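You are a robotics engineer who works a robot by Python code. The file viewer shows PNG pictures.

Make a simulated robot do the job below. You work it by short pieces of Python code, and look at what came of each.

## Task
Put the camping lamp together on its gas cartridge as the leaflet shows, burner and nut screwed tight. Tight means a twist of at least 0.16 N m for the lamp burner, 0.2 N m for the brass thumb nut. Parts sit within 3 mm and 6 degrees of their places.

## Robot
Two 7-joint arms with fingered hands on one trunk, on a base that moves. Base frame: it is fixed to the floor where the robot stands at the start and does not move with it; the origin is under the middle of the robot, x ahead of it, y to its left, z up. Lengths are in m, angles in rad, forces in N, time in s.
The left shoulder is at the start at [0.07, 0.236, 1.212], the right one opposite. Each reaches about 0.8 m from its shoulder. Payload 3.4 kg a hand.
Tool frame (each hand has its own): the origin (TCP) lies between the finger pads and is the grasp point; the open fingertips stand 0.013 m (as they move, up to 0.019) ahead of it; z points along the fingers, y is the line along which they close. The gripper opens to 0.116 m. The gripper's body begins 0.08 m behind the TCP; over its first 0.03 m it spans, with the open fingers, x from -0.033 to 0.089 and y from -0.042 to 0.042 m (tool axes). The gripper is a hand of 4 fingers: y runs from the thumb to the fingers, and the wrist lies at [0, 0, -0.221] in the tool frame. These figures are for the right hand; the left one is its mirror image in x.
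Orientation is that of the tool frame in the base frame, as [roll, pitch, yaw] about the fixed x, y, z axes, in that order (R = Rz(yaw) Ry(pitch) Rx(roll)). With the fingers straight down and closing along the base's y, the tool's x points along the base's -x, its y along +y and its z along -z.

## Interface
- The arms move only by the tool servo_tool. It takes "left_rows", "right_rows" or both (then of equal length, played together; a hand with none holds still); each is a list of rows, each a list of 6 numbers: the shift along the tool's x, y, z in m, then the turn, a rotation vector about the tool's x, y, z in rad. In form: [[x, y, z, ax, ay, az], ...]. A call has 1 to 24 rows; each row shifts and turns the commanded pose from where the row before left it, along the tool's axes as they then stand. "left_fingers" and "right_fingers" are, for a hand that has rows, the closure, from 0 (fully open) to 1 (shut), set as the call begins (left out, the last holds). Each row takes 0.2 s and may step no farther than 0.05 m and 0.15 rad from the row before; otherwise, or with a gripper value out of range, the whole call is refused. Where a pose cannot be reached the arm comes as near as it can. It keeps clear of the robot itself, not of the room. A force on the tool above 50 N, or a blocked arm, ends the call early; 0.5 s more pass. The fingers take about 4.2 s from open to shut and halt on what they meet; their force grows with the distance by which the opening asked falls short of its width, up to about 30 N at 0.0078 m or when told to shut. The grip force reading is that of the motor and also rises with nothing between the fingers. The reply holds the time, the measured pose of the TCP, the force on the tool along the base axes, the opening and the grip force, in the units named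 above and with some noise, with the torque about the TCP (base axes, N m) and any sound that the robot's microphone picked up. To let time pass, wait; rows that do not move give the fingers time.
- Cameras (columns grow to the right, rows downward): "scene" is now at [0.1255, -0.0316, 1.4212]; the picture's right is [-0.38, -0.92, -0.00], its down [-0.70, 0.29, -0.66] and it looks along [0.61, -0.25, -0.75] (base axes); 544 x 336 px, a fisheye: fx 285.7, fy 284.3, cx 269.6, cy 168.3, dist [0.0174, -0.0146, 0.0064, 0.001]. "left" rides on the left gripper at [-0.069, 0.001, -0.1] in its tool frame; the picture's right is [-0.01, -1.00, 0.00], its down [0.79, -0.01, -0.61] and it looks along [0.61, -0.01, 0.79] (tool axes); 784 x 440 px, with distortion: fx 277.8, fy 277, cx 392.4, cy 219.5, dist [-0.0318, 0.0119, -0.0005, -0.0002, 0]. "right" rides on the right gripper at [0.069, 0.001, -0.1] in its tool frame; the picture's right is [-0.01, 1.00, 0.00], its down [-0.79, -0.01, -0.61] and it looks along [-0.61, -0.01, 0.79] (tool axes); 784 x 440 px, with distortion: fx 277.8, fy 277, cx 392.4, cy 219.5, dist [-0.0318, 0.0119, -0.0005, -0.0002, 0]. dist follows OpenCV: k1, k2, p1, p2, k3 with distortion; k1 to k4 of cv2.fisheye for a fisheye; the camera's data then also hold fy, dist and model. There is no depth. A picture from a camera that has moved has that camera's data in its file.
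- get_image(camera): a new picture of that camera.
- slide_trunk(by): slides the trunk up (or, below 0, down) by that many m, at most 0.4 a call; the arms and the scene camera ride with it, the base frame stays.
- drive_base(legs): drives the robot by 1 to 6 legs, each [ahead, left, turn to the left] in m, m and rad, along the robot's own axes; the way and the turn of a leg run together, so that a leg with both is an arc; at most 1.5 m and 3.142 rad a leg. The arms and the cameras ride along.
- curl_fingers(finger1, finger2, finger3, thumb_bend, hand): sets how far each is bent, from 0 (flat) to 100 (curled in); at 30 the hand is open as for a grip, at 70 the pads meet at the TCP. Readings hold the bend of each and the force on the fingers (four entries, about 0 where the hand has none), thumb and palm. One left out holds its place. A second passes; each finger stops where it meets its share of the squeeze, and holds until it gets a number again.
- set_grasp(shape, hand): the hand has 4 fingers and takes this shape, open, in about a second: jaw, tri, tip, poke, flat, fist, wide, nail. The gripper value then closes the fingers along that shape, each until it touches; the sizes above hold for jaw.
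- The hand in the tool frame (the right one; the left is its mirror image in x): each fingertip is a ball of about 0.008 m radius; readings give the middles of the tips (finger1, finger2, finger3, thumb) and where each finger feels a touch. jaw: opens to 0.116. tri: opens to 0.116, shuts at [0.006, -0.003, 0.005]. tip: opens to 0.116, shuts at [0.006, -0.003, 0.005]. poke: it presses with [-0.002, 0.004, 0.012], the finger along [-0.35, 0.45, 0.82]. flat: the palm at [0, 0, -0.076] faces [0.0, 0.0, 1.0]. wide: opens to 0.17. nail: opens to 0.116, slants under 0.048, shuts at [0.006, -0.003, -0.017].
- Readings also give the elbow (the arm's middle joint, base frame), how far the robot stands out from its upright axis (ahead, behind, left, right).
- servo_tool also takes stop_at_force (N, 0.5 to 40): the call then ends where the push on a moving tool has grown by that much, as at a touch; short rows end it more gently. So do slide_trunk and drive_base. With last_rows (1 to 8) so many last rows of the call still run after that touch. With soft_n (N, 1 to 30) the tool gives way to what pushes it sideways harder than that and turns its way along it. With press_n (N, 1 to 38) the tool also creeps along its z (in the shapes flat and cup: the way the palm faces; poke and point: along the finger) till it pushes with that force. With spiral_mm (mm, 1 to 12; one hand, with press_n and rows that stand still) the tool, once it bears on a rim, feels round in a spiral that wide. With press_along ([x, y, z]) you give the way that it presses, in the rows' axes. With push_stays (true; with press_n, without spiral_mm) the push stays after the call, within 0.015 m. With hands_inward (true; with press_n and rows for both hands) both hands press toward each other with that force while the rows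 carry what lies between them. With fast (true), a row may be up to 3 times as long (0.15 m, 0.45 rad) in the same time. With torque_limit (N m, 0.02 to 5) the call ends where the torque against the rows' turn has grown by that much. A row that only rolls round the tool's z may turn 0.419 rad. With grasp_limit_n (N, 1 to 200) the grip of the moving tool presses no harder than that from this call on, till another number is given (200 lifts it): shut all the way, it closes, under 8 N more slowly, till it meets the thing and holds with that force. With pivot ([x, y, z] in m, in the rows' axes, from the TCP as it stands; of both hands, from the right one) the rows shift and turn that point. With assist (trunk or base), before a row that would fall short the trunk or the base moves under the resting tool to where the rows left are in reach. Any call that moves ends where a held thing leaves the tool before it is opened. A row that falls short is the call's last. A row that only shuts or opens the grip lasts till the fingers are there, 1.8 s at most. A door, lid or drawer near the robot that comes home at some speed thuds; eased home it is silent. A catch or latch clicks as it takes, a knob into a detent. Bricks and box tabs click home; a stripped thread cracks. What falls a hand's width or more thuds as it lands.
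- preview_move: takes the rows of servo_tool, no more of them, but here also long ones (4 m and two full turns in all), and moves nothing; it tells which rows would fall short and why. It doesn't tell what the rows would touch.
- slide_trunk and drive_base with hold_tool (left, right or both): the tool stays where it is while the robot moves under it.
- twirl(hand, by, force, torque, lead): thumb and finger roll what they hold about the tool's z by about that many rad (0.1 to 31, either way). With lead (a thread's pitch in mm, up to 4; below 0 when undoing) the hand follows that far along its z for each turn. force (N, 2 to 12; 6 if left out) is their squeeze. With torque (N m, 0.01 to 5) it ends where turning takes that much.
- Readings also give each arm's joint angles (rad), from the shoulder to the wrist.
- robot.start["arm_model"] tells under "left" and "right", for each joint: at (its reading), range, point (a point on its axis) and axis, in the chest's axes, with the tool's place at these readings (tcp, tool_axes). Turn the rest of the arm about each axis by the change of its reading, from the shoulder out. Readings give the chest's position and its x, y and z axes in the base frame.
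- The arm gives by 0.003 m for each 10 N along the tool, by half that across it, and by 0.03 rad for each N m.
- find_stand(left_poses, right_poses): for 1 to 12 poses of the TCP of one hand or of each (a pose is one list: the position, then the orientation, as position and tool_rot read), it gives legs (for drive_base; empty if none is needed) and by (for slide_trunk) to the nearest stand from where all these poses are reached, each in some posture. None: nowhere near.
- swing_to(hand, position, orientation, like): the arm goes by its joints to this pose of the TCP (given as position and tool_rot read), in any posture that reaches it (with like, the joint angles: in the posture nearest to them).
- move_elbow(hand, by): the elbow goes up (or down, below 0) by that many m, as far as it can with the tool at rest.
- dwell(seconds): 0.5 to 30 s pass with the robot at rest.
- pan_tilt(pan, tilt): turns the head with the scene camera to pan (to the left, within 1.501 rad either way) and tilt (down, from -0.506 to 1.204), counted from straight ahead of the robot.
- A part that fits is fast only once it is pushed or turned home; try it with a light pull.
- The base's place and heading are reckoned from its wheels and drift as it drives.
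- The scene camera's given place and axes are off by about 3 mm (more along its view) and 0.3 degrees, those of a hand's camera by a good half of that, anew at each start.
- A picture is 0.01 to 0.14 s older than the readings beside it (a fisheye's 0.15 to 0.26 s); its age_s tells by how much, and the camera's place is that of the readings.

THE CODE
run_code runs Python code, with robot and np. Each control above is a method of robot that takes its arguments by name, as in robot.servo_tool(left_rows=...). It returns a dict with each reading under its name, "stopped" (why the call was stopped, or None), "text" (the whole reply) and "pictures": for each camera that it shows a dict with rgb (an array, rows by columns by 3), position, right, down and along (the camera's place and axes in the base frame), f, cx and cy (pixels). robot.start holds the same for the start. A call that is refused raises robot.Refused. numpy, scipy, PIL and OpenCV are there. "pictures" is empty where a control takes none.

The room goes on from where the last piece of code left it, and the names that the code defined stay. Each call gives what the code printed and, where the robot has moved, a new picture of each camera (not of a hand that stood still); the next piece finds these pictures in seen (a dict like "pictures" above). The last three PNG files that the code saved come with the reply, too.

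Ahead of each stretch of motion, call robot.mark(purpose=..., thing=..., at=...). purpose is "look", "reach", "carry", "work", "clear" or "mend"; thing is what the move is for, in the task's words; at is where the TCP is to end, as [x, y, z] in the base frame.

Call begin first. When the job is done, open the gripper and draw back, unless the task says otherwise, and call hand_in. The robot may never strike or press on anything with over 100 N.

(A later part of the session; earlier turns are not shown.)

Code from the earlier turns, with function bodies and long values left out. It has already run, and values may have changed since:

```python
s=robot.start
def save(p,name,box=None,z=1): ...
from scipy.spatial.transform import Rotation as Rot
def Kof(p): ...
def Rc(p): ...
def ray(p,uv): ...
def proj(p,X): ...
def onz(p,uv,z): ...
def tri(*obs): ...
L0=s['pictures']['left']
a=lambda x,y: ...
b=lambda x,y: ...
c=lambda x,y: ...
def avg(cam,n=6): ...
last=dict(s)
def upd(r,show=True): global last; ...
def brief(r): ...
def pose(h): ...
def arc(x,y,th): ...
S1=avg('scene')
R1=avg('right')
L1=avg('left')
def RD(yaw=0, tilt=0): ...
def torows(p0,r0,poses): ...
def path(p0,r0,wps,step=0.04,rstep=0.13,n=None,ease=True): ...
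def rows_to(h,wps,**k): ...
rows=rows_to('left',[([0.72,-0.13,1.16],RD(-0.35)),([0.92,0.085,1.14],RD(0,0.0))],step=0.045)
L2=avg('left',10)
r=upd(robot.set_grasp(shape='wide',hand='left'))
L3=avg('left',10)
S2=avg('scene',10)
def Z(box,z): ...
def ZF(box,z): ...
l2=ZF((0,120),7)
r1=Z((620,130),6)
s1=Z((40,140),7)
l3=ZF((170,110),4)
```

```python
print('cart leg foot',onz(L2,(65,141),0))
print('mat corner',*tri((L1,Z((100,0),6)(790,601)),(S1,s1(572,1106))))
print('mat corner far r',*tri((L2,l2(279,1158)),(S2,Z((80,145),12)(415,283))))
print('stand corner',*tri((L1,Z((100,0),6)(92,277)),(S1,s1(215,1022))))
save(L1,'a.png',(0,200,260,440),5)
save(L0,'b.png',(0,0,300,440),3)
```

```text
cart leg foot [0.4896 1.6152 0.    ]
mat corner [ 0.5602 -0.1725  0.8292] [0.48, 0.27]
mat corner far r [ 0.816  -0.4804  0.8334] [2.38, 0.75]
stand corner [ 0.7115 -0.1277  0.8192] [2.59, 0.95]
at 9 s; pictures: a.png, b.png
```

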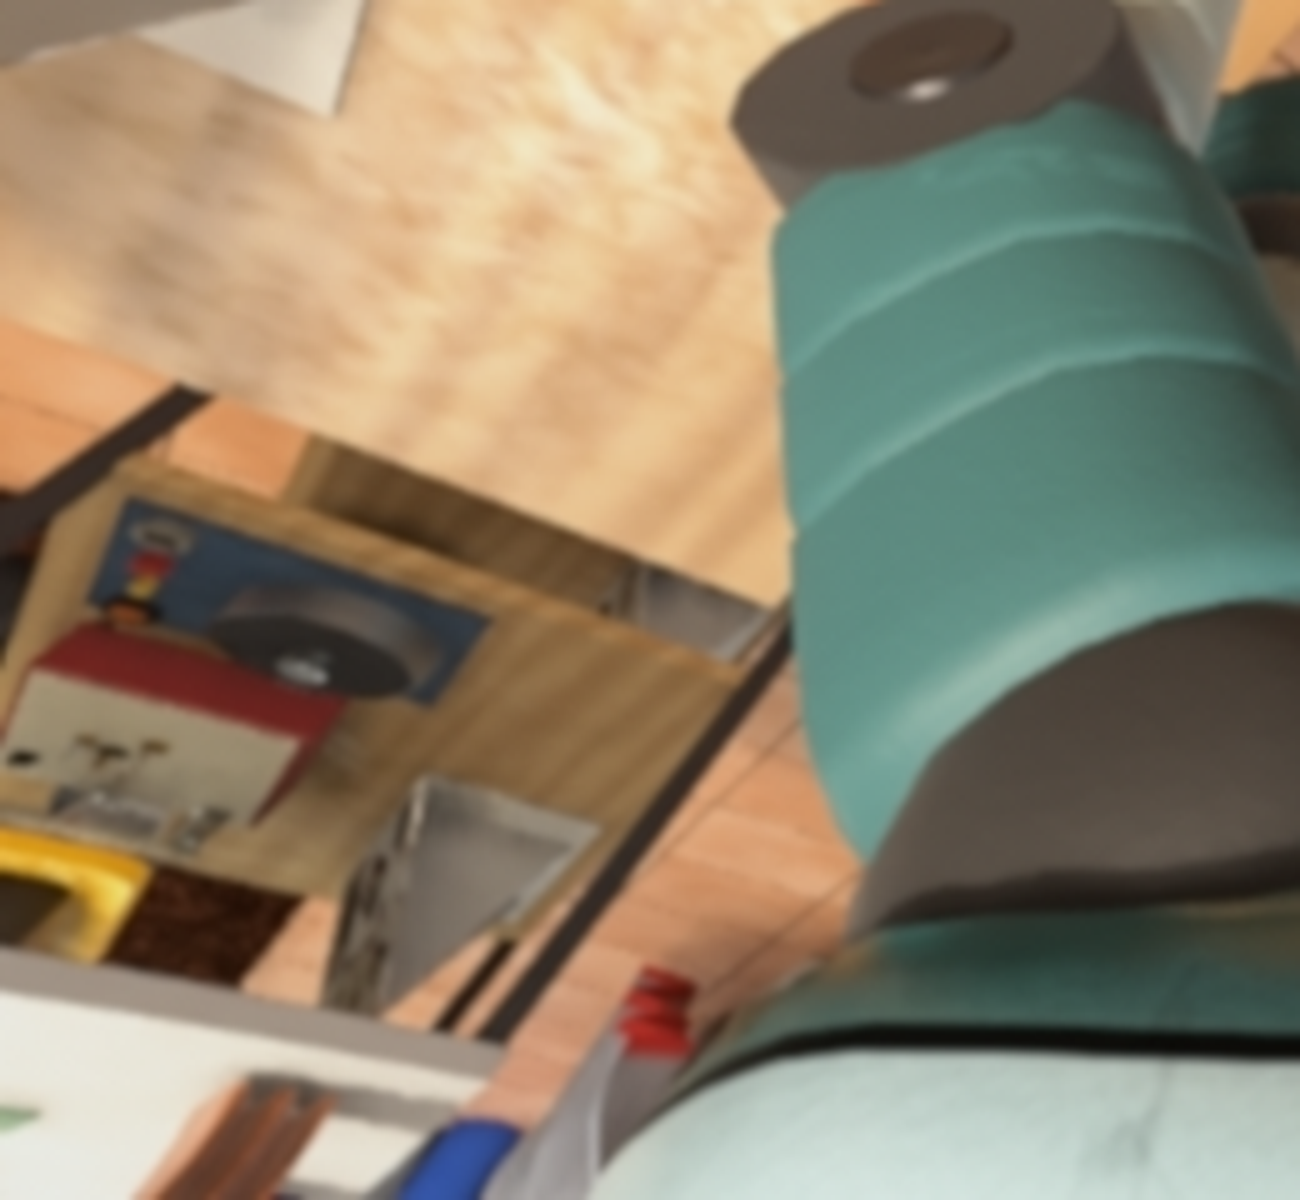

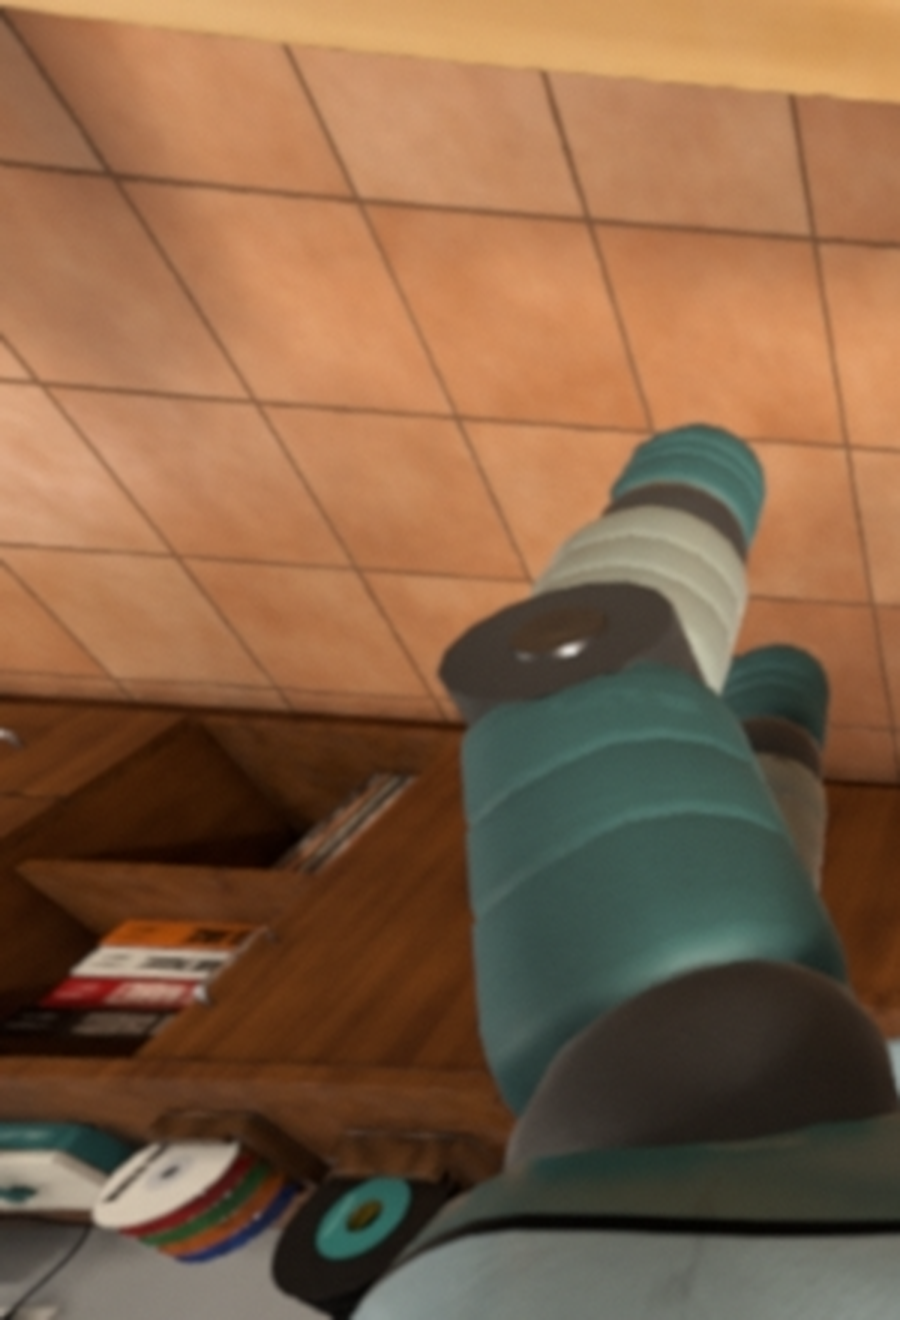

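```python
from scipy.optimize import least_squares
AM=s['arm_model']
def chest(): return np.array(last['chest position']),np.array(last['chest axes']).T
def fk(h,q,ch=None,pts=False):
    m=AM[h]; R=np.eye(3); t=np.zeros(3); P=[]
    for i in range(7):
        ax=np.array(m['axis'][i]); ax/=np.linalg.norm(ax); pt=np.array(m['point'][i])
        P.append(R@pt+t)
        Ri=Rot.from_rotvec(ax*(q[i]-m['at'][i])).as_matrix()
        t=t+R@(pt-Ri@pt); R=R@Ri
    cp,cR=ch if ch is not None else chest()
    p=cp+cR@(R@np.array(m['tcp'])+t); Rt=Rot.from_matrix(cR@R@np.array(m['tool_axes']).T)
    return (p,Rt,[cp+cR@x for x in P]) if pts else (p,Rt)
for h in('left','right'):
    p,Rt=fk(h,last[h+'_joint angles']); print(p-pose(h)[0],(Rt.inv()*pose(h)[1]).as_rotvec())
def ik(h,p,Rt,q0,ch=None):
    rg=np.array(AM[h]['range']); q0=np.clip(q0,rg[:,0]+1e-3,rg[:,1]-1e-3)
    def f(q):
        pp,RR=fk(h,q,ch); return np.r_[(pp-p)*10,(RR*Rt.inv()).as_rotvec(),0.01*(q-q0),0.002*((q-rg.mean(1))/np.ptp(rg,axis=1)*2)**3]
    o=least_squares(f,q0,bounds=(rg[:,0],rg[:,1])); return o.x,np.linalg.norm(o.fun[:6])
def LH(psi,tilt): # left hand, fingers toward azimuth psi, tilt below horizontal, camera on top
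    return RD(psi,np.pi/2-tilt)
for st in [(0.16,-0.12,0.3),(0.16,-0.15,0.2),(0.16,-0.08,0.2)]:
    ch=(np.array([st[0],st[1],1.212]),Rot.from_euler('z',st[2]).as_matrix()); print(st)
    for n,p in [('burner',[0.631,-0.418,0.915]),('mantle',[0.793,-0.324,0.86]),('nut',[0.785,-0.232,0.84]),('glass',[0.76,-0.44,0.9]),('cart lo',[0.546,-0.042,1.0]),('cart hi',[0.546,-0.042,1.17])]:
        q,e=ik('right',np.array(p),RD(0.3),last['right_joint angles'],ch); print('  ',n,q.round(2),round(e,3))
    for psi in(-0.6,-1.13):
        q,e=ik('left',np.array([0.546,-0.042,0.865]),LH(psi,0.15),[0.3,0.5,-0.5,1.5,0,0,0],ch); print('   left',psi,q.round(2),round(e,3),fk('left',q,ch,True)[2][3])
```

```text
[-0.0006  0.0022  0.0006] [-0.0025  0.0016 -0.0015]
[0.0001 0.0025 0.0016] [-0.001   0.0038 -0.0032]
(0.16, -0.12, 0.3)
   burner [-0.14  1.88 -0.29  2.01 -1.46  1.06  1.96] 0.0
   mantle [ 0.85  0.76 -0.75  1.14 -2.14  1.6   1.74] 0.0
   nut [ 0.9   0.57 -0.84  1.1  -2.2   1.57  1.89] 0.0
   glass [ 0.65  1.07 -0.54  1.33 -1.99  1.64  1.6 ] 0.0
   cart lo [-1.15  2.57  1.17  2.05 -1.34  1.12  2.95] 0.176
   cart hi [-1.06  2.57  1.57  1.86 -1.09  1.56  2.89] 0.16
   left -0.6 [-0.11  0.53 -0.82  1.91  0.94 -0.03  0.9 ] 0.0 [0.1126 0.2387 0.9641]
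   left -1.13 [-0.06  0.2  -0.36  1.65  1.59 -1.06  0.03] 0.0 [0.1512 0.173  0.9408]
(0.16, -0.15, 0.2)
   burner [-0.7   2.09  0.25  1.96 -1.35  0.97  2.04] 0.0
   mantle [ 1.    0.52 -0.87  0.96 -2.19  1.58  1.73] 0.001
   nut [ 1.04  0.31 -0.95  0.83 -2.23  1.53  1.85] 0.001
   glass [ 0.85  0.85 -0.7   1.25 -2.09  1.68  1.64] 0.0
   cart lo [-1.15  2.57  1.15  2.09 -1.4   0.83  2.9 ] 0.488
   cart hi [-1.09  2.57  1.57  1.92 -1.13  1.28  2.84] 0.437
   left -0.6 [-0.19  0.69 -0.73  1.98  0.92  0.07  1.01] 0.0 [0.126  0.2475 0.9883]
   left -1.13 [-0.16  0.28 -0.21  1.72  1.67 -1.08  0.  ] 0.0 [0.1516 0.1616 0.9462]
(0.16, -0.08, 0.2)
   burner [ 0.12  1.4  -0.25  1.89 -1.77  1.5   1.82] 0.0
   mantle [ 0.96  0.65 -0.81  0.97 -2.16  1.57  1.61] 0.001
   nut [ 0.97  0.48 -0.89  0.96 -2.2   1.55  1.77] 0.001
   glass [ 0.83  0.94 -0.65  1.14 -2.06  1.65  1.46] 0.001
   cart lo [-1.15  2.57  1.18  2.07 -1.34  1.12  2.86] 0.169
   cart hi [-1.05  2.57  1.57  1.88 -1.08  1.56  2.8 ] 0.152
   left -0.6 [-0.3   0.37 -0.68  1.94  0.84 -0.08  0.81] 0.0 [0.1084 0.2353 0.9552]
   left -1.13 [-0.15  0.23 -0.38  1.74  1.58 -0.92  0.05] 0.0 [0.1567 0.2145 0.9421]
at 9 s; pictures: none, as the robot has not moved
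```

```python
for st in [(0.16,-0.12,0.3),(0.16,-0.08,0.3),(0.16,-0.08,0.2)]:
    ch=(np.array([st[0],st[1],1.212]),Rot.from_euler('z',st[2]).as_matrix()); print(st)
    for n,p in [('burner',[0.631,-0.418,0.915]),('mantle',[0.793,-0.324,0.86]),('glass',[0.76,-0.44,0.9]),('cart lo',[0.546,-0.042,1.0]),('cart nut',[0.546,-0.042,1.08]),('cart hi',[0.546,-0.042,1.17])]:
        q,e=ik('right',np.array(p),RD(0.3),np.array([1.0,0.6,-0.9,1.6,-1.8,1.5,2.0]),ch); print('  ',n,q.round(2),round(e,3),fk('right',q,ch,True)[2][3])
```

```text
(0.16, -0.12, 0.3)
   burner [ 0.84  1.64 -1.12  2.01 -1.64  1.31  1.96] 0.0 [ 0.3876 -0.5824  1.2176]
   mantle [ 0.98  0.83 -1.    1.14 -1.96  1.5   1.78] 0.0 [ 0.5169 -0.4494  1.1127]
   glass [ 0.87  1.18 -0.91  1.33 -1.81  1.51  1.65] 0.0 [ 0.4684 -0.5254  1.1456]
   cart lo [ 1.13  0.38 -1.1   1.92 -1.88  1.96  2.95] 0.0 [ 0.5497 -0.3269  1.113 ]
   cart nut [ 1.67  0.46 -1.4   1.87 -1.41  1.74  3.  ] 0.001 [ 0.566  -0.3409  1.2447]
   cart hi [ 1.74  0.38 -1.2   1.73 -1.33  1.97  3.  ] 0.0 [ 0.5629 -0.32    1.2674]
(0.16, -0.08, 0.3)
   burner [ 0.87  1.72 -1.18  1.95 -1.59  1.26  1.83] 0.0 [ 0.3714 -0.5472  1.23  ]
   mantle [ 0.95  0.9  -0.98  1.13 -1.94  1.49  1.71] 0.0 [ 0.5082 -0.4267  1.1169]
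   glass [ 0.86  1.22 -0.9   1.26 -1.78  1.49  1.54] 0.0 [ 0.4614 -0.4931  1.1515]
   cart lo [ 1.1   0.52 -1.07  2.05 -1.84  1.96  2.94] 0.0 [ 0.5458 -0.3265  1.112 ]
   cart nut [ 1.51  0.57 -1.22  2.   -1.48  1.88  3.  ] 0.001 [ 0.5642 -0.3317  1.208 ]
   cart hi [ 1.71  0.51 -1.15  1.85 -1.3   1.99  3.  ] 0.0 [ 0.5625 -0.3163  1.2594]
(0.16, -0.08, 0.2)
   burner [ 0.82  1.51 -1.03  1.88 -1.67  1.38  1.84] 0.0 [ 0.3653 -0.5547  1.1961]
   mantle [ 1.06  0.7  -1.04  0.97 -1.98  1.5   1.65] 0.0 [ 0.5028 -0.4109  1.1156]
   glass [ 0.98  1.02 -0.94  1.14 -1.89  1.55  1.5 ] 0.0 [ 0.4588 -0.4838  1.1365]
   cart lo [ 1.14  0.39 -1.11  1.94 -1.86  1.96  2.87] 0.0 [ 0.5274 -0.3268  1.1142]
   cart nut [ 1.37  0.37 -1.09  1.9  -1.62  2.01  2.94] 0.0 [ 0.5438 -0.3192  1.1745]
   cart hi [ 1.69  0.36 -1.14  1.75 -1.35  2.01  2.93] 0.0 [ 0.543  -0.3159  1.2575]
at 9 s; pictures: none, as the robot has not moved
```

```python
robot.mark(purpose='reach',thing='lamp burner',at=[0.607,-0.307,1.107])
legs=arc(0.158,-0.10,0.32);print(legs)
r=upd(robot.drive_base(legs=legs))
print(r['robot x, y, heading'],r['chest position'])
S3=avg('scene',10);R3=avg('right',10);L4=avg('left')
save(S3,'a.png',None,3); save(R3,'b.png',None,2)
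```

```text
[[0.02812052070845668, -0.05757180796447853, 1.163]]
t 12.0 stopped: None {}
  L [0.386  0.6542 1.1401] [-3.138 -0.003 -2.022] F [-0.2, -0.7, 0.1] T [-0.07, -0.01, 0.02] gap 0.1688 grip 0.0 ff [0.1, 0.0, 0.0, 0.0, 0.0, 0.1] q [1.979, 1.133, -1.566, 0.548, -1.806, 1.911, -1.347]
  R [ 0.597  -0.3192  1.1074] [ 3.141 -0.002 -2.871] F [-0.5, 0.0, 0.4] T [-0.01, 0.01, -0.02] gap 0.1158 grip 0.0 ff [0.1, 0.0, 0.1, 0.0, 0.0, 0.1] q [0.0, 2.007, 0.223, 2.135, -1.086, 1.513, 2.171]
[0.1585, -0.1019, 0.267] [0.1597, -0.0973, 1.2123]
at 12 s; pictures: scene, right, left, a.png, b.png
```

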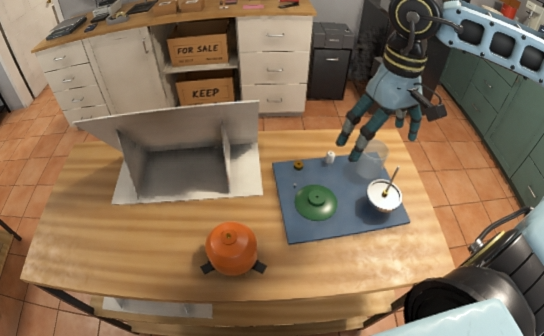

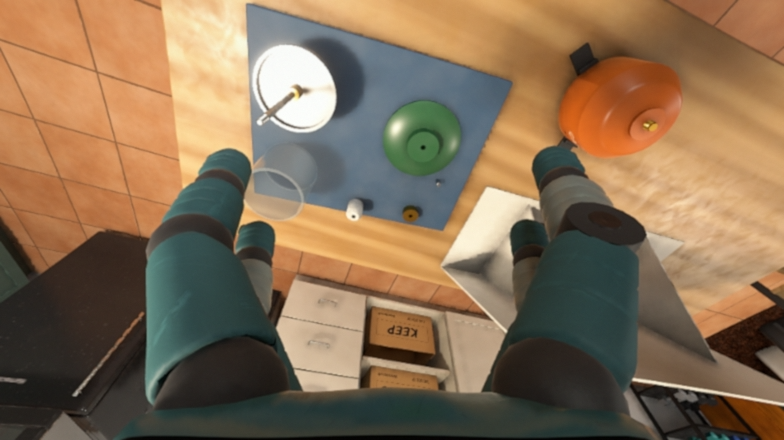

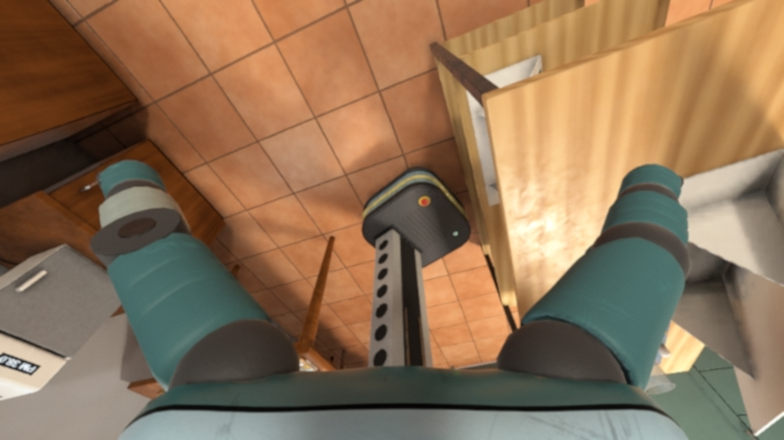

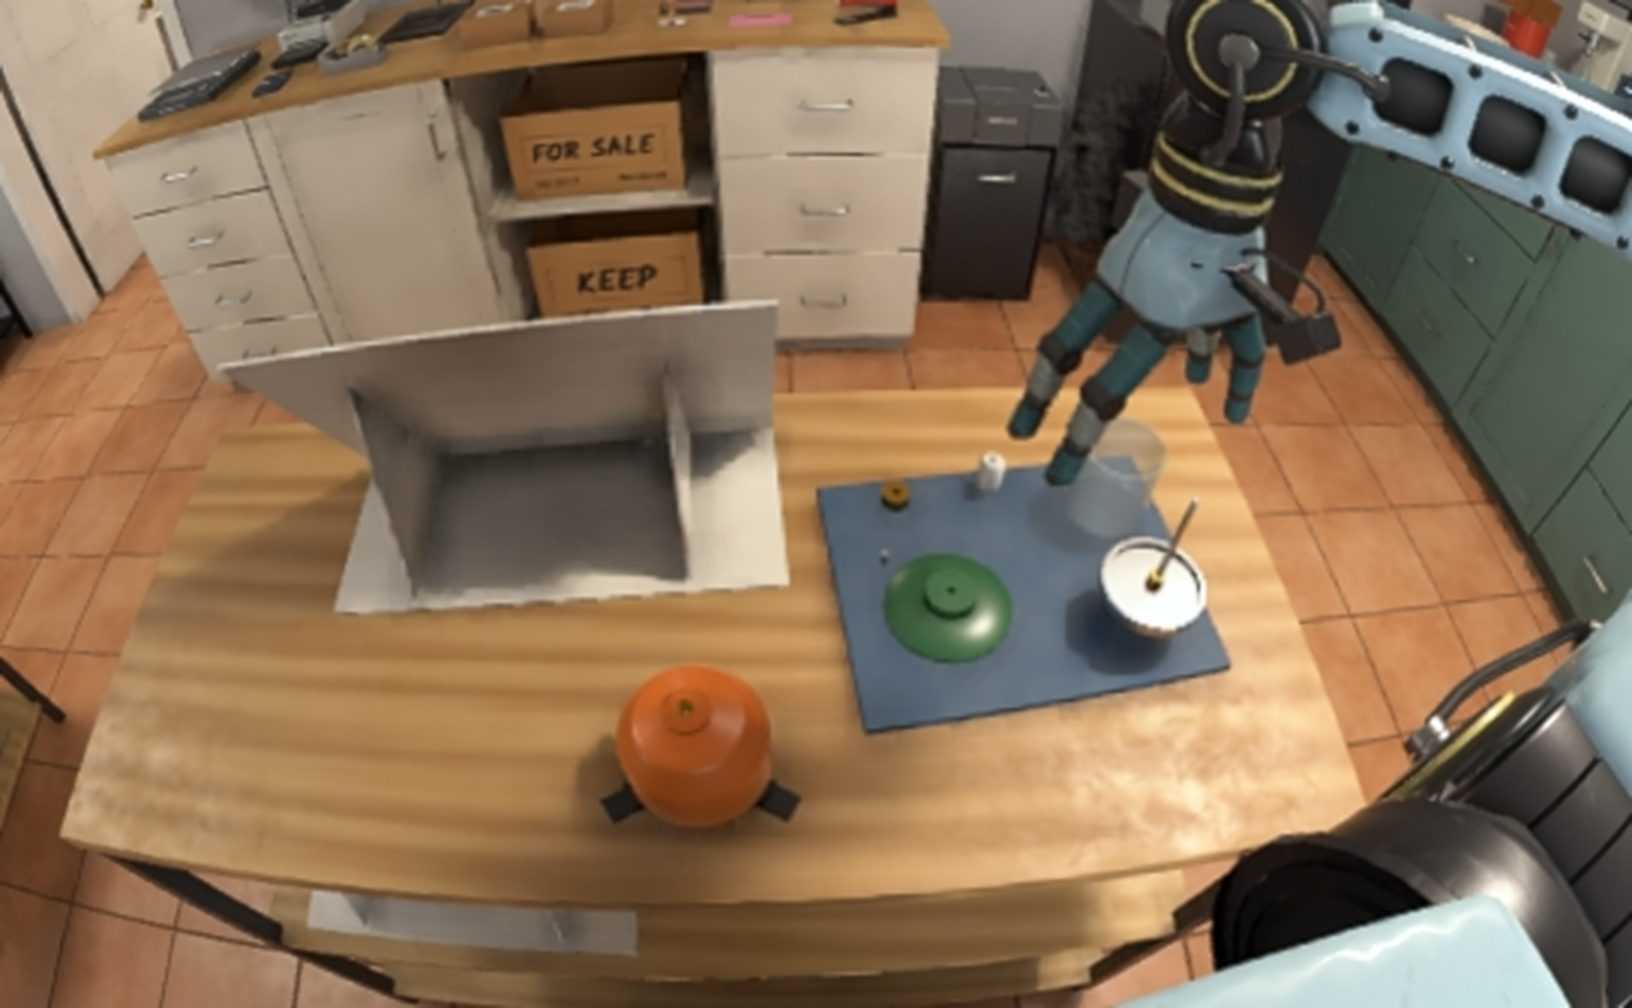

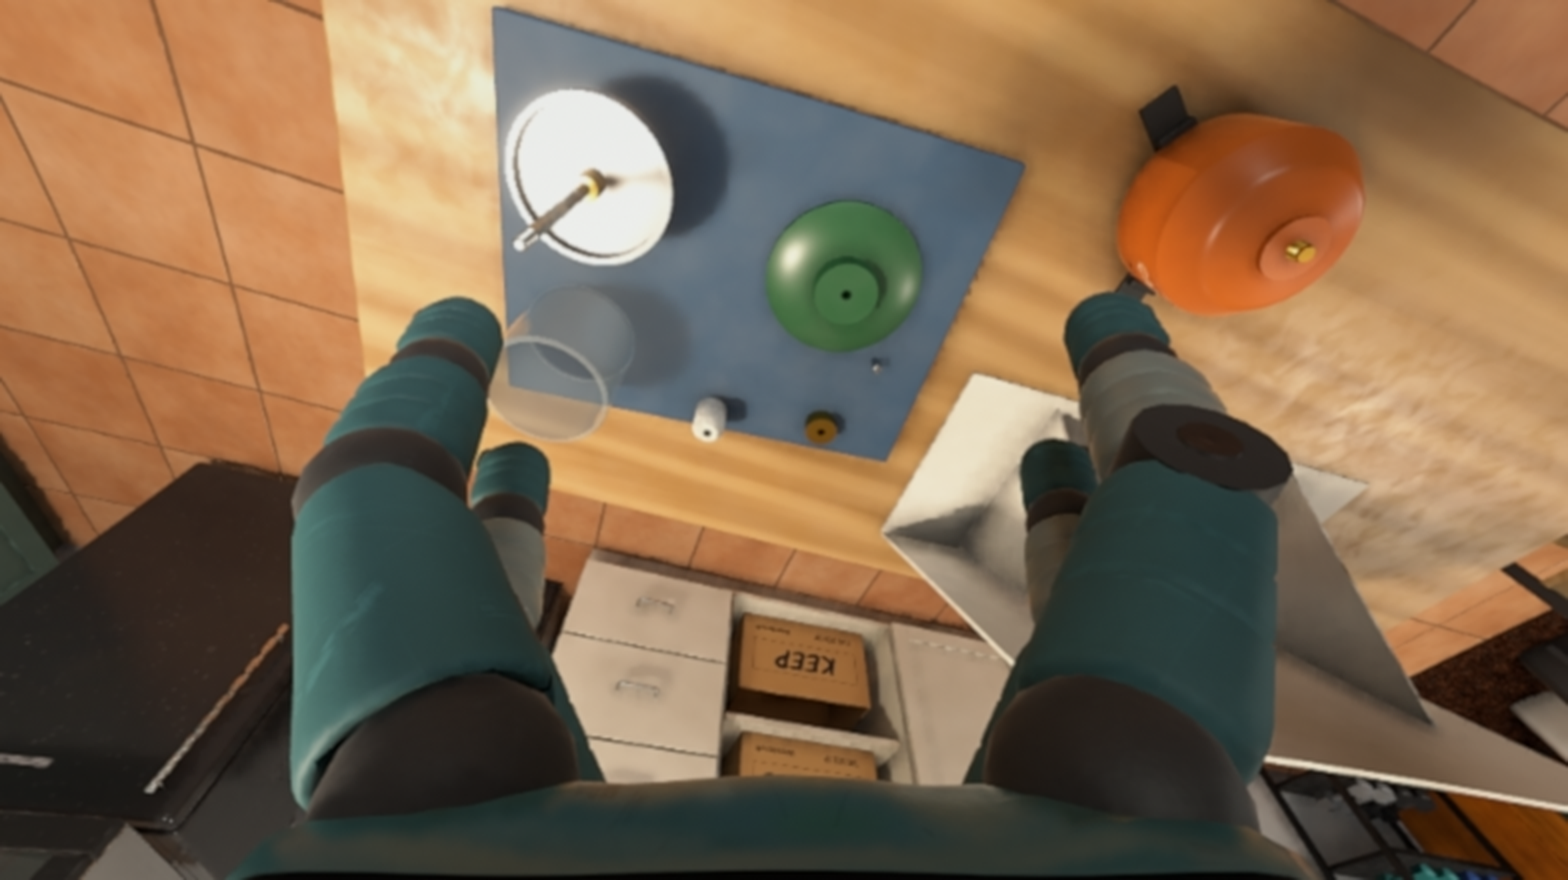

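```python
save(R3,'a.png',(550,30,700,170),8)
save(S3,'b.png',(190,210,280,290),12)
save(R3,'c.png',(235,30,475,230),6)
```

```text
at 12 s; pictures: a.png, b.png, c.png
```

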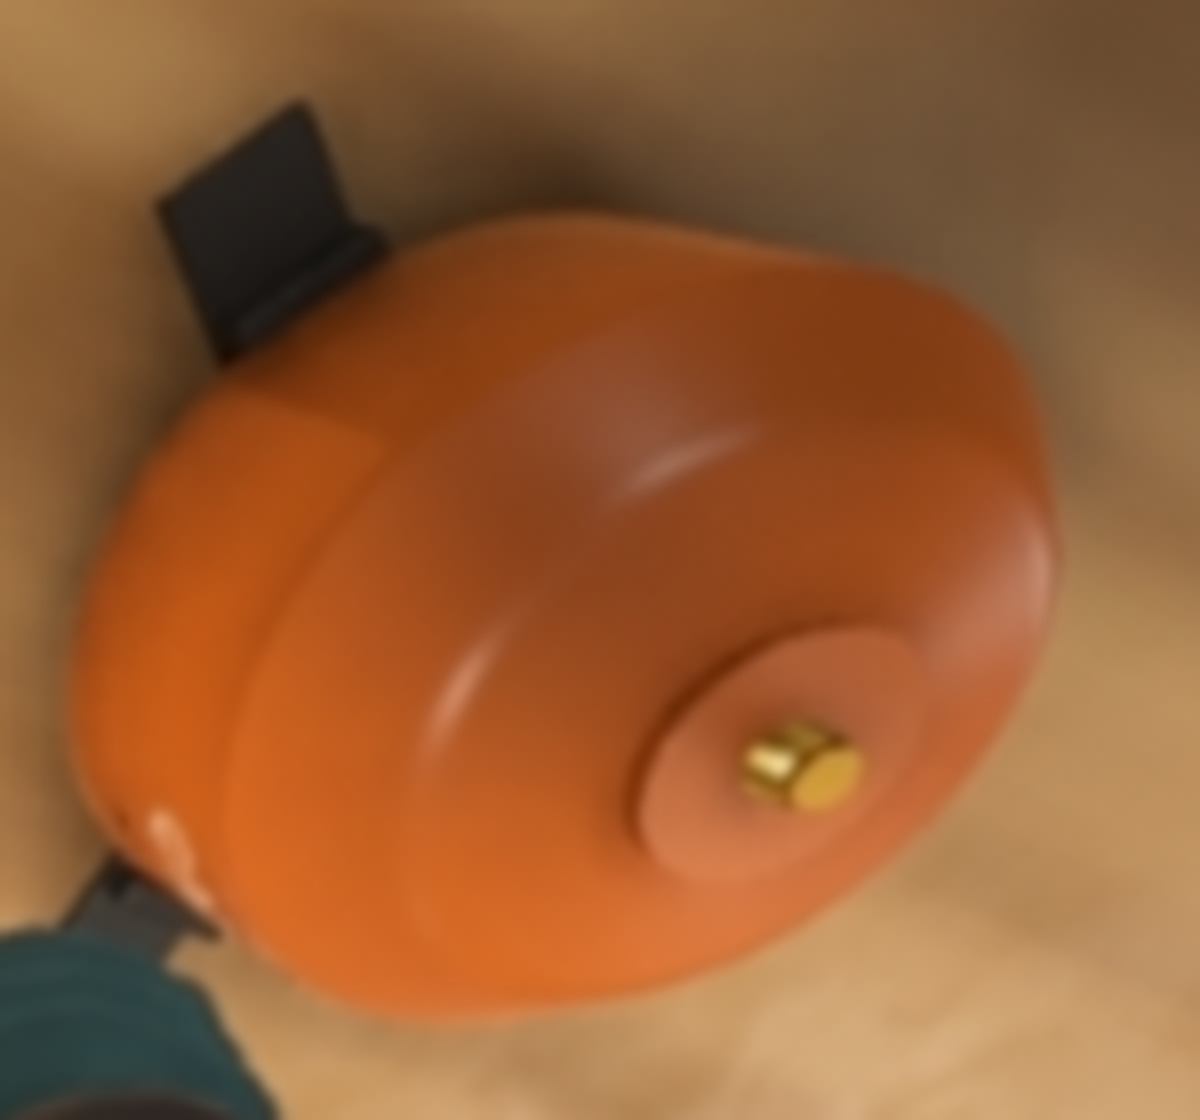

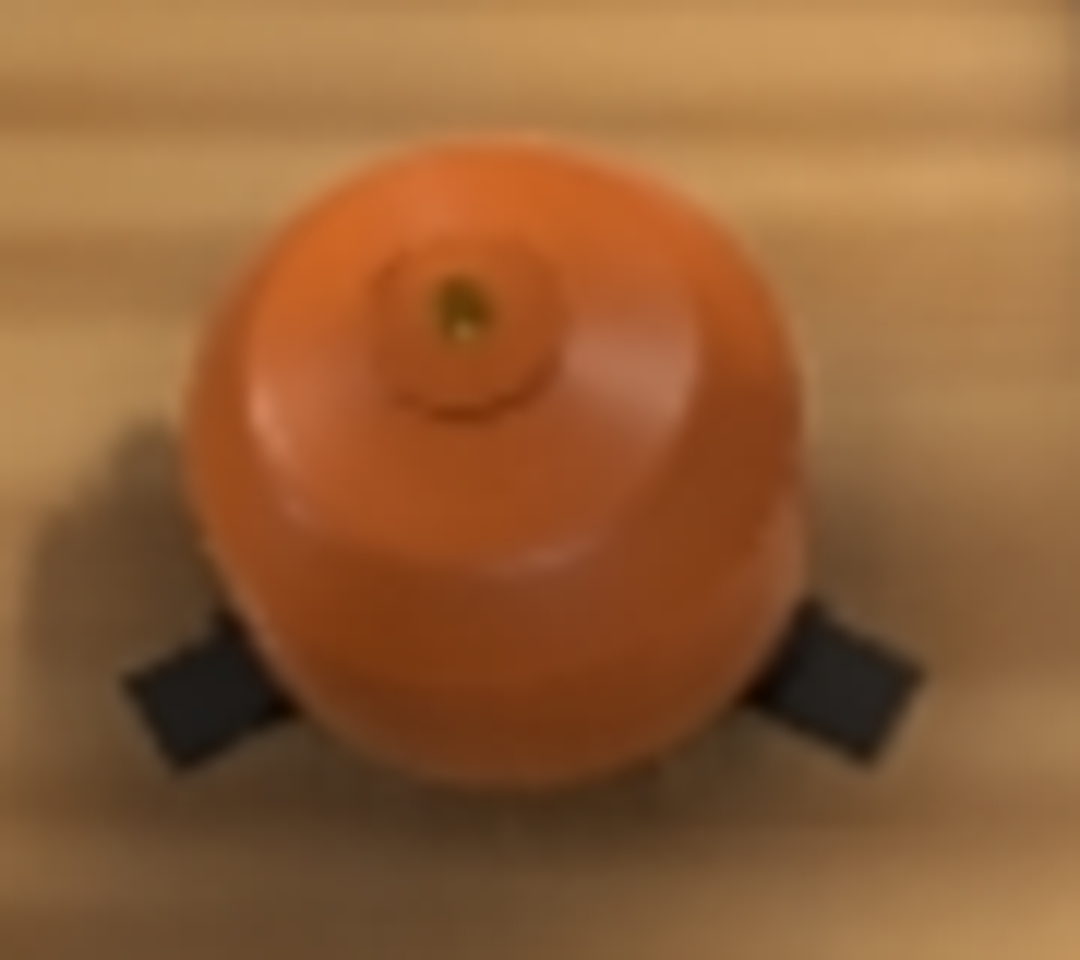

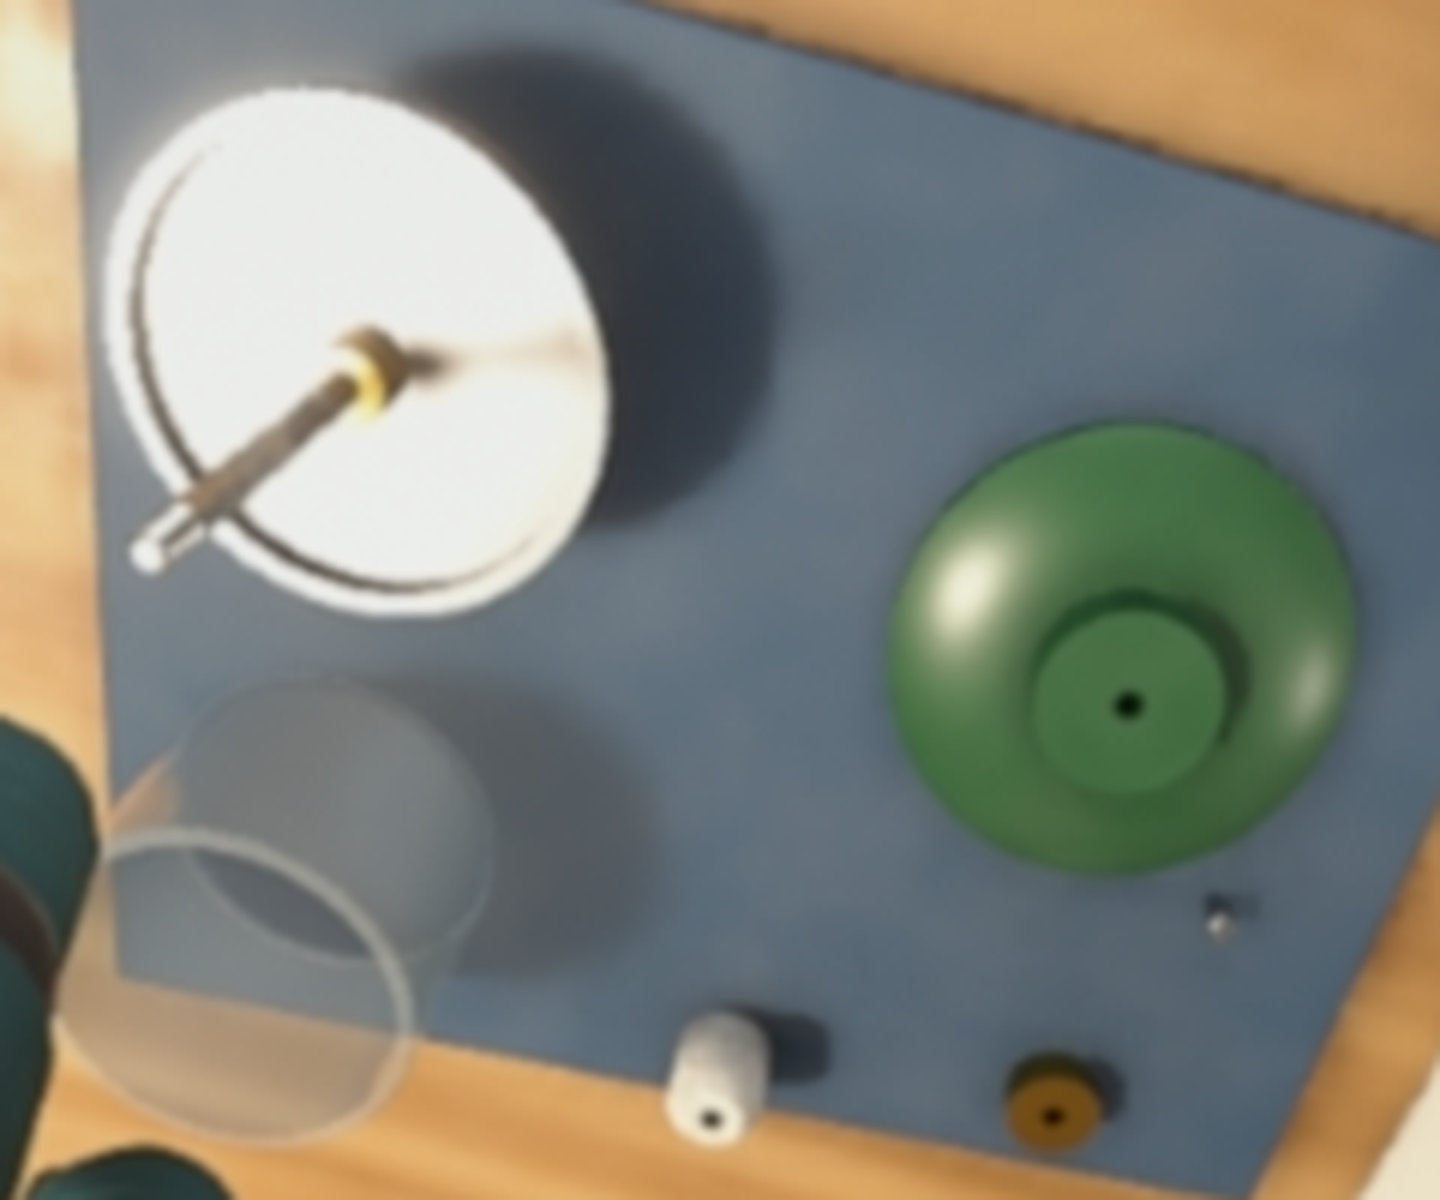

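```python
save(S3,'d.png',(265,130,425,250),9)
```

```text
at 12 s; pictures: d.png
```

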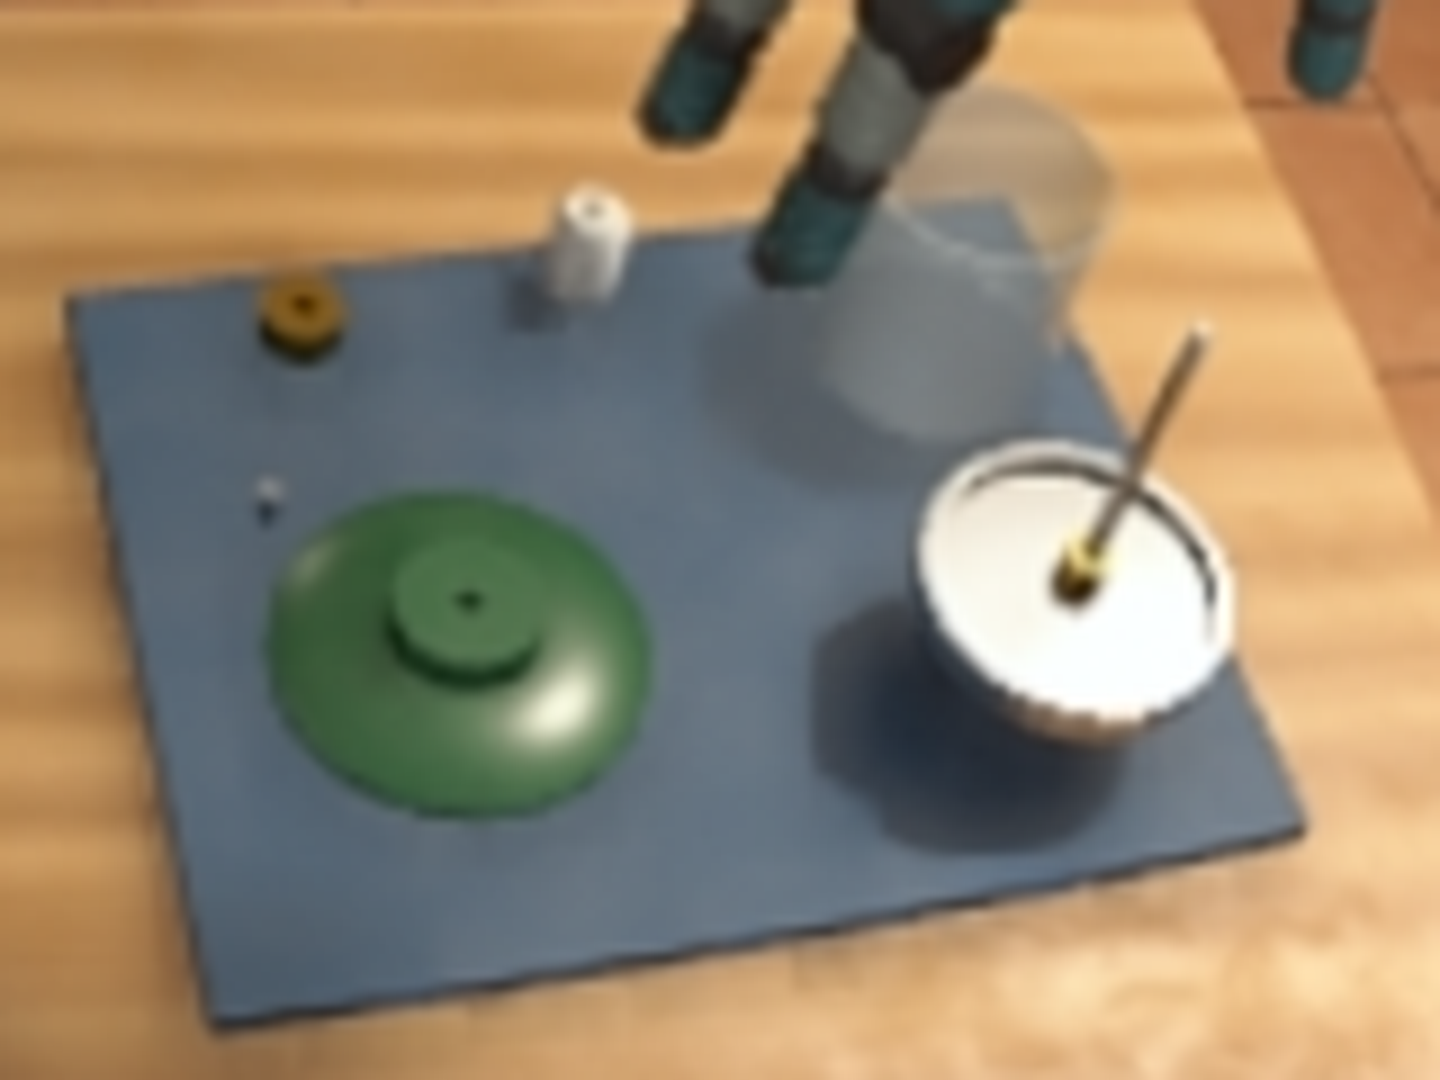

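```python
ra=Z((550,30),8); sb=Z((190,210),12); rc=Z((235,30),6); sd=Z((265,130),9)
OBS={'stud':[(R3,ra(827,777)),(S3,sb(460,296))],
'boss':[(R3,ra(782,754)),(S3,sb(469,322))],
'foot a':[(R3,ra(160,208)),(S3,sb(926,676))],
'foot b':[(R3,ra(306,98)),(S3,sb(872,768))],
'rodtop':[(R3,rc(148,553)),(S3,sd(1202,331))],
'brasstop':[(R3,rc(349,382)),(S3,sd(1090,555))],
'cap':[(R3,rc(1128,705)),(S3,sd(468,600))],
'mantle':[(R3,rc(711,1119)),(S3,sd(593,209))],
'nut':[(R3,rc(1053,1115)),(S3,sd(303,303))],
'mat fr':[(R3,rc(119,976)),(S3,sd(1005,197))],
'mat nl':[(R3,(512.5,81.5)),(S3,sd(214,1020))],
'mat nr':[(R3,(246.2,3.3)),(S3,sd(1306,824))],
'mat fl':[(R3,(442.7,230.3)),(S3,sd(68,298))]}
P={}
for k,o in OBS.items():
    P[k],e=tri(*o); print(k,P[k],e)
def circ(p,uvs,z):
    X=onz(p,uvs,z)[:,:2]
    A=np.c_[2*X,np.ones(len(X))]; c=np.linalg.lstsq(A,(X**2).sum(1),rcond=None)[0]; r=np.sqrt(c[2]+c[0]**2+c[1]**2)
    return np.r_[c[:2],z],round(r,4),round(float(np.std(np.linalg.norm(X-c[:2],axis=1))),5)
for z in[0.87,0.875,0.88]: print('shoulder',circ(R3,[ra(*x) for x in [(226,800),(260,645),(330,520),(440,420),(560,345),(700,285),(830,265),(940,290),(245,915)]],z))
for z in[0.825,0.83,0.835]: print('bottom',circ(R3,[ra(*x) for x in [(72,700),(100,540),(180,425),(420,243),(560,213),(100,825)]],z))
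print('rim',circ(R3,[rc(*x) for x in [(305,88),(160,153),(106,300),(150,455),(400,616),(560,540),(609,400)]],P['brasstop'][2]-0.008))
print('rim in',circ(R3,[rc(*x) for x in [(131,300),(160,425),(280,555),(400,595),(500,570),(165,190)]],P['brasstop'][2]-0.008))
print('glass bot',circ(R3,[rc(*x) for x in [(320,678),(430,725),(493,850),(450,935),(360,962),(250,925),(185,850),(185,745)]],0.83))
for z in[0.9,0.905,0.91]: print('glass top',circ(R3,[rc(*x) for x in [(190,827),(110,850),(320,868),(413,1015),(370,1110),(275,1146),(140,1108),(55,1020)]],z))
print('cap',circ(R3,[rc(*x) for x in [(1135,420),(970,485),(888,660),(960,820),(1110,878),(1290,795),(1357,630),(1290,480)]],0.832))
print('knob',circ(R3,[rc(*x) for x in [(1130,608),(1032,705),(1125,795),(1225,700)]],P['cap'][2]))
print('nut',circ(R3,[rc(*x) for x in [(1006,1112),(1054,1072),(1102,1112),(1052,1153)]],P['nut'][2]))
print('mantle',np.linalg.norm(np.diff(onz(R3,[rc(667,1095),rc(763,1097)],P['mantle'][2]-0.007),axis=0)))
print('stud',circ(R3,[ra(*x) for x in [(790,790),(812,755),(845,743),(864,768),(845,800),(812,812)]],P['stud'][2]))
print('boss',circ(R3,[ra(*x) for x in [(640,810),(700,700),(850,627),(922,700),(725,882),(850,825)]],P['boss'][2]))
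```

```text
stud [ 0.554  -0.0446  0.9204] [2.02, 1.06]
boss [ 0.5536 -0.045   0.9122] [1.8, 0.95]
foot a [ 0.517  -0.1168  0.8245] [1.65, 0.84]
foot b [ 0.4993 -0.1052  0.8257] [1.99, 0.99]
rodtop [ 0.6252 -0.4145  0.9939] [5.33, 1.66]
brasstop [ 0.6245 -0.414   0.9056] [4.37, 1.63]
cap [ 0.6649 -0.2574  0.8573] [3.34, 1.78]
mantle [ 0.7997 -0.3273  0.8618] [3.24, 1.83]
nut [ 0.7906 -0.2359  0.8402] [3.12, 1.88]
mat fr [ 0.8146 -0.485   0.8349] [4.16, 2.12]
mat nl [ 0.562  -0.1722  0.8338] [2.87, 1.48]
mat nr [ 0.5632 -0.4791  0.8518] [4.29, 1.29]
mat fl [ 0.816  -0.1665  0.8254] [2.13, 1.36]
shoulder (array([ 0.5527, -0.0401,  0.87  ]), np.float64(0.0546), 0.00072)
shoulder (array([ 0.5524, -0.0445,  0.875 ]), np.float64(0.0538), 0.00071)
shoulder (array([ 0.5521, -0.0489,  0.88  ]), np.float64(0.053), 0.0007)
bottom (array([ 0.5523, -0.0434,  0.825 ]), np.float64(0.0547), 0.00055)
bottom (array([ 0.552 , -0.0472,  0.83  ]), np.float64(0.054), 0.00054)
bottom (array([ 0.5517, -0.051 ,  0.835 ]), np.float64(0.0532), 0.00054)
rim (array([ 0.6223, -0.4171,  0.8976]), np.float64(0.0428), 0.00024)
rim in (array([ 0.6215, -0.4163,  0.8976]), np.float64(0.0394), 0.00018)
glass bot (array([ 0.7523, -0.4354,  0.83  ]), np.float64(0.0394), 0.00039)
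glass top (array([ 0.759 , -0.4378,  0.9   ]), np.float64(0.0406), 0.00091)
glass top (array([ 0.7553, -0.4361,  0.905 ]), np.float64(0.0399), 0.0009)
glass top (array([ 0.7516, -0.4345,  0.91  ]), np.float64(0.0393), 0.00088)
cap (array([ 0.6617, -0.2588,  0.832 ]), np.float64(0.0546), 0.00038)
knob (array([ 0.6607, -0.2598,  0.8573]), np.float64(0.0215), 0.00023)
nut (array([ 0.7839, -0.2381,  0.8402]), np.float64(0.0135), 0.00032)
mantle 0.02501184718784994
stud (array([ 0.5524, -0.0462,  0.9204]), np.float64(0.0046), 0.00023)
boss (array([ 0.5528, -0.0463,  0.9122]), np.float64(0.017), 0.00019)
at 12 s; pictures: none, as the robot has not moved
```

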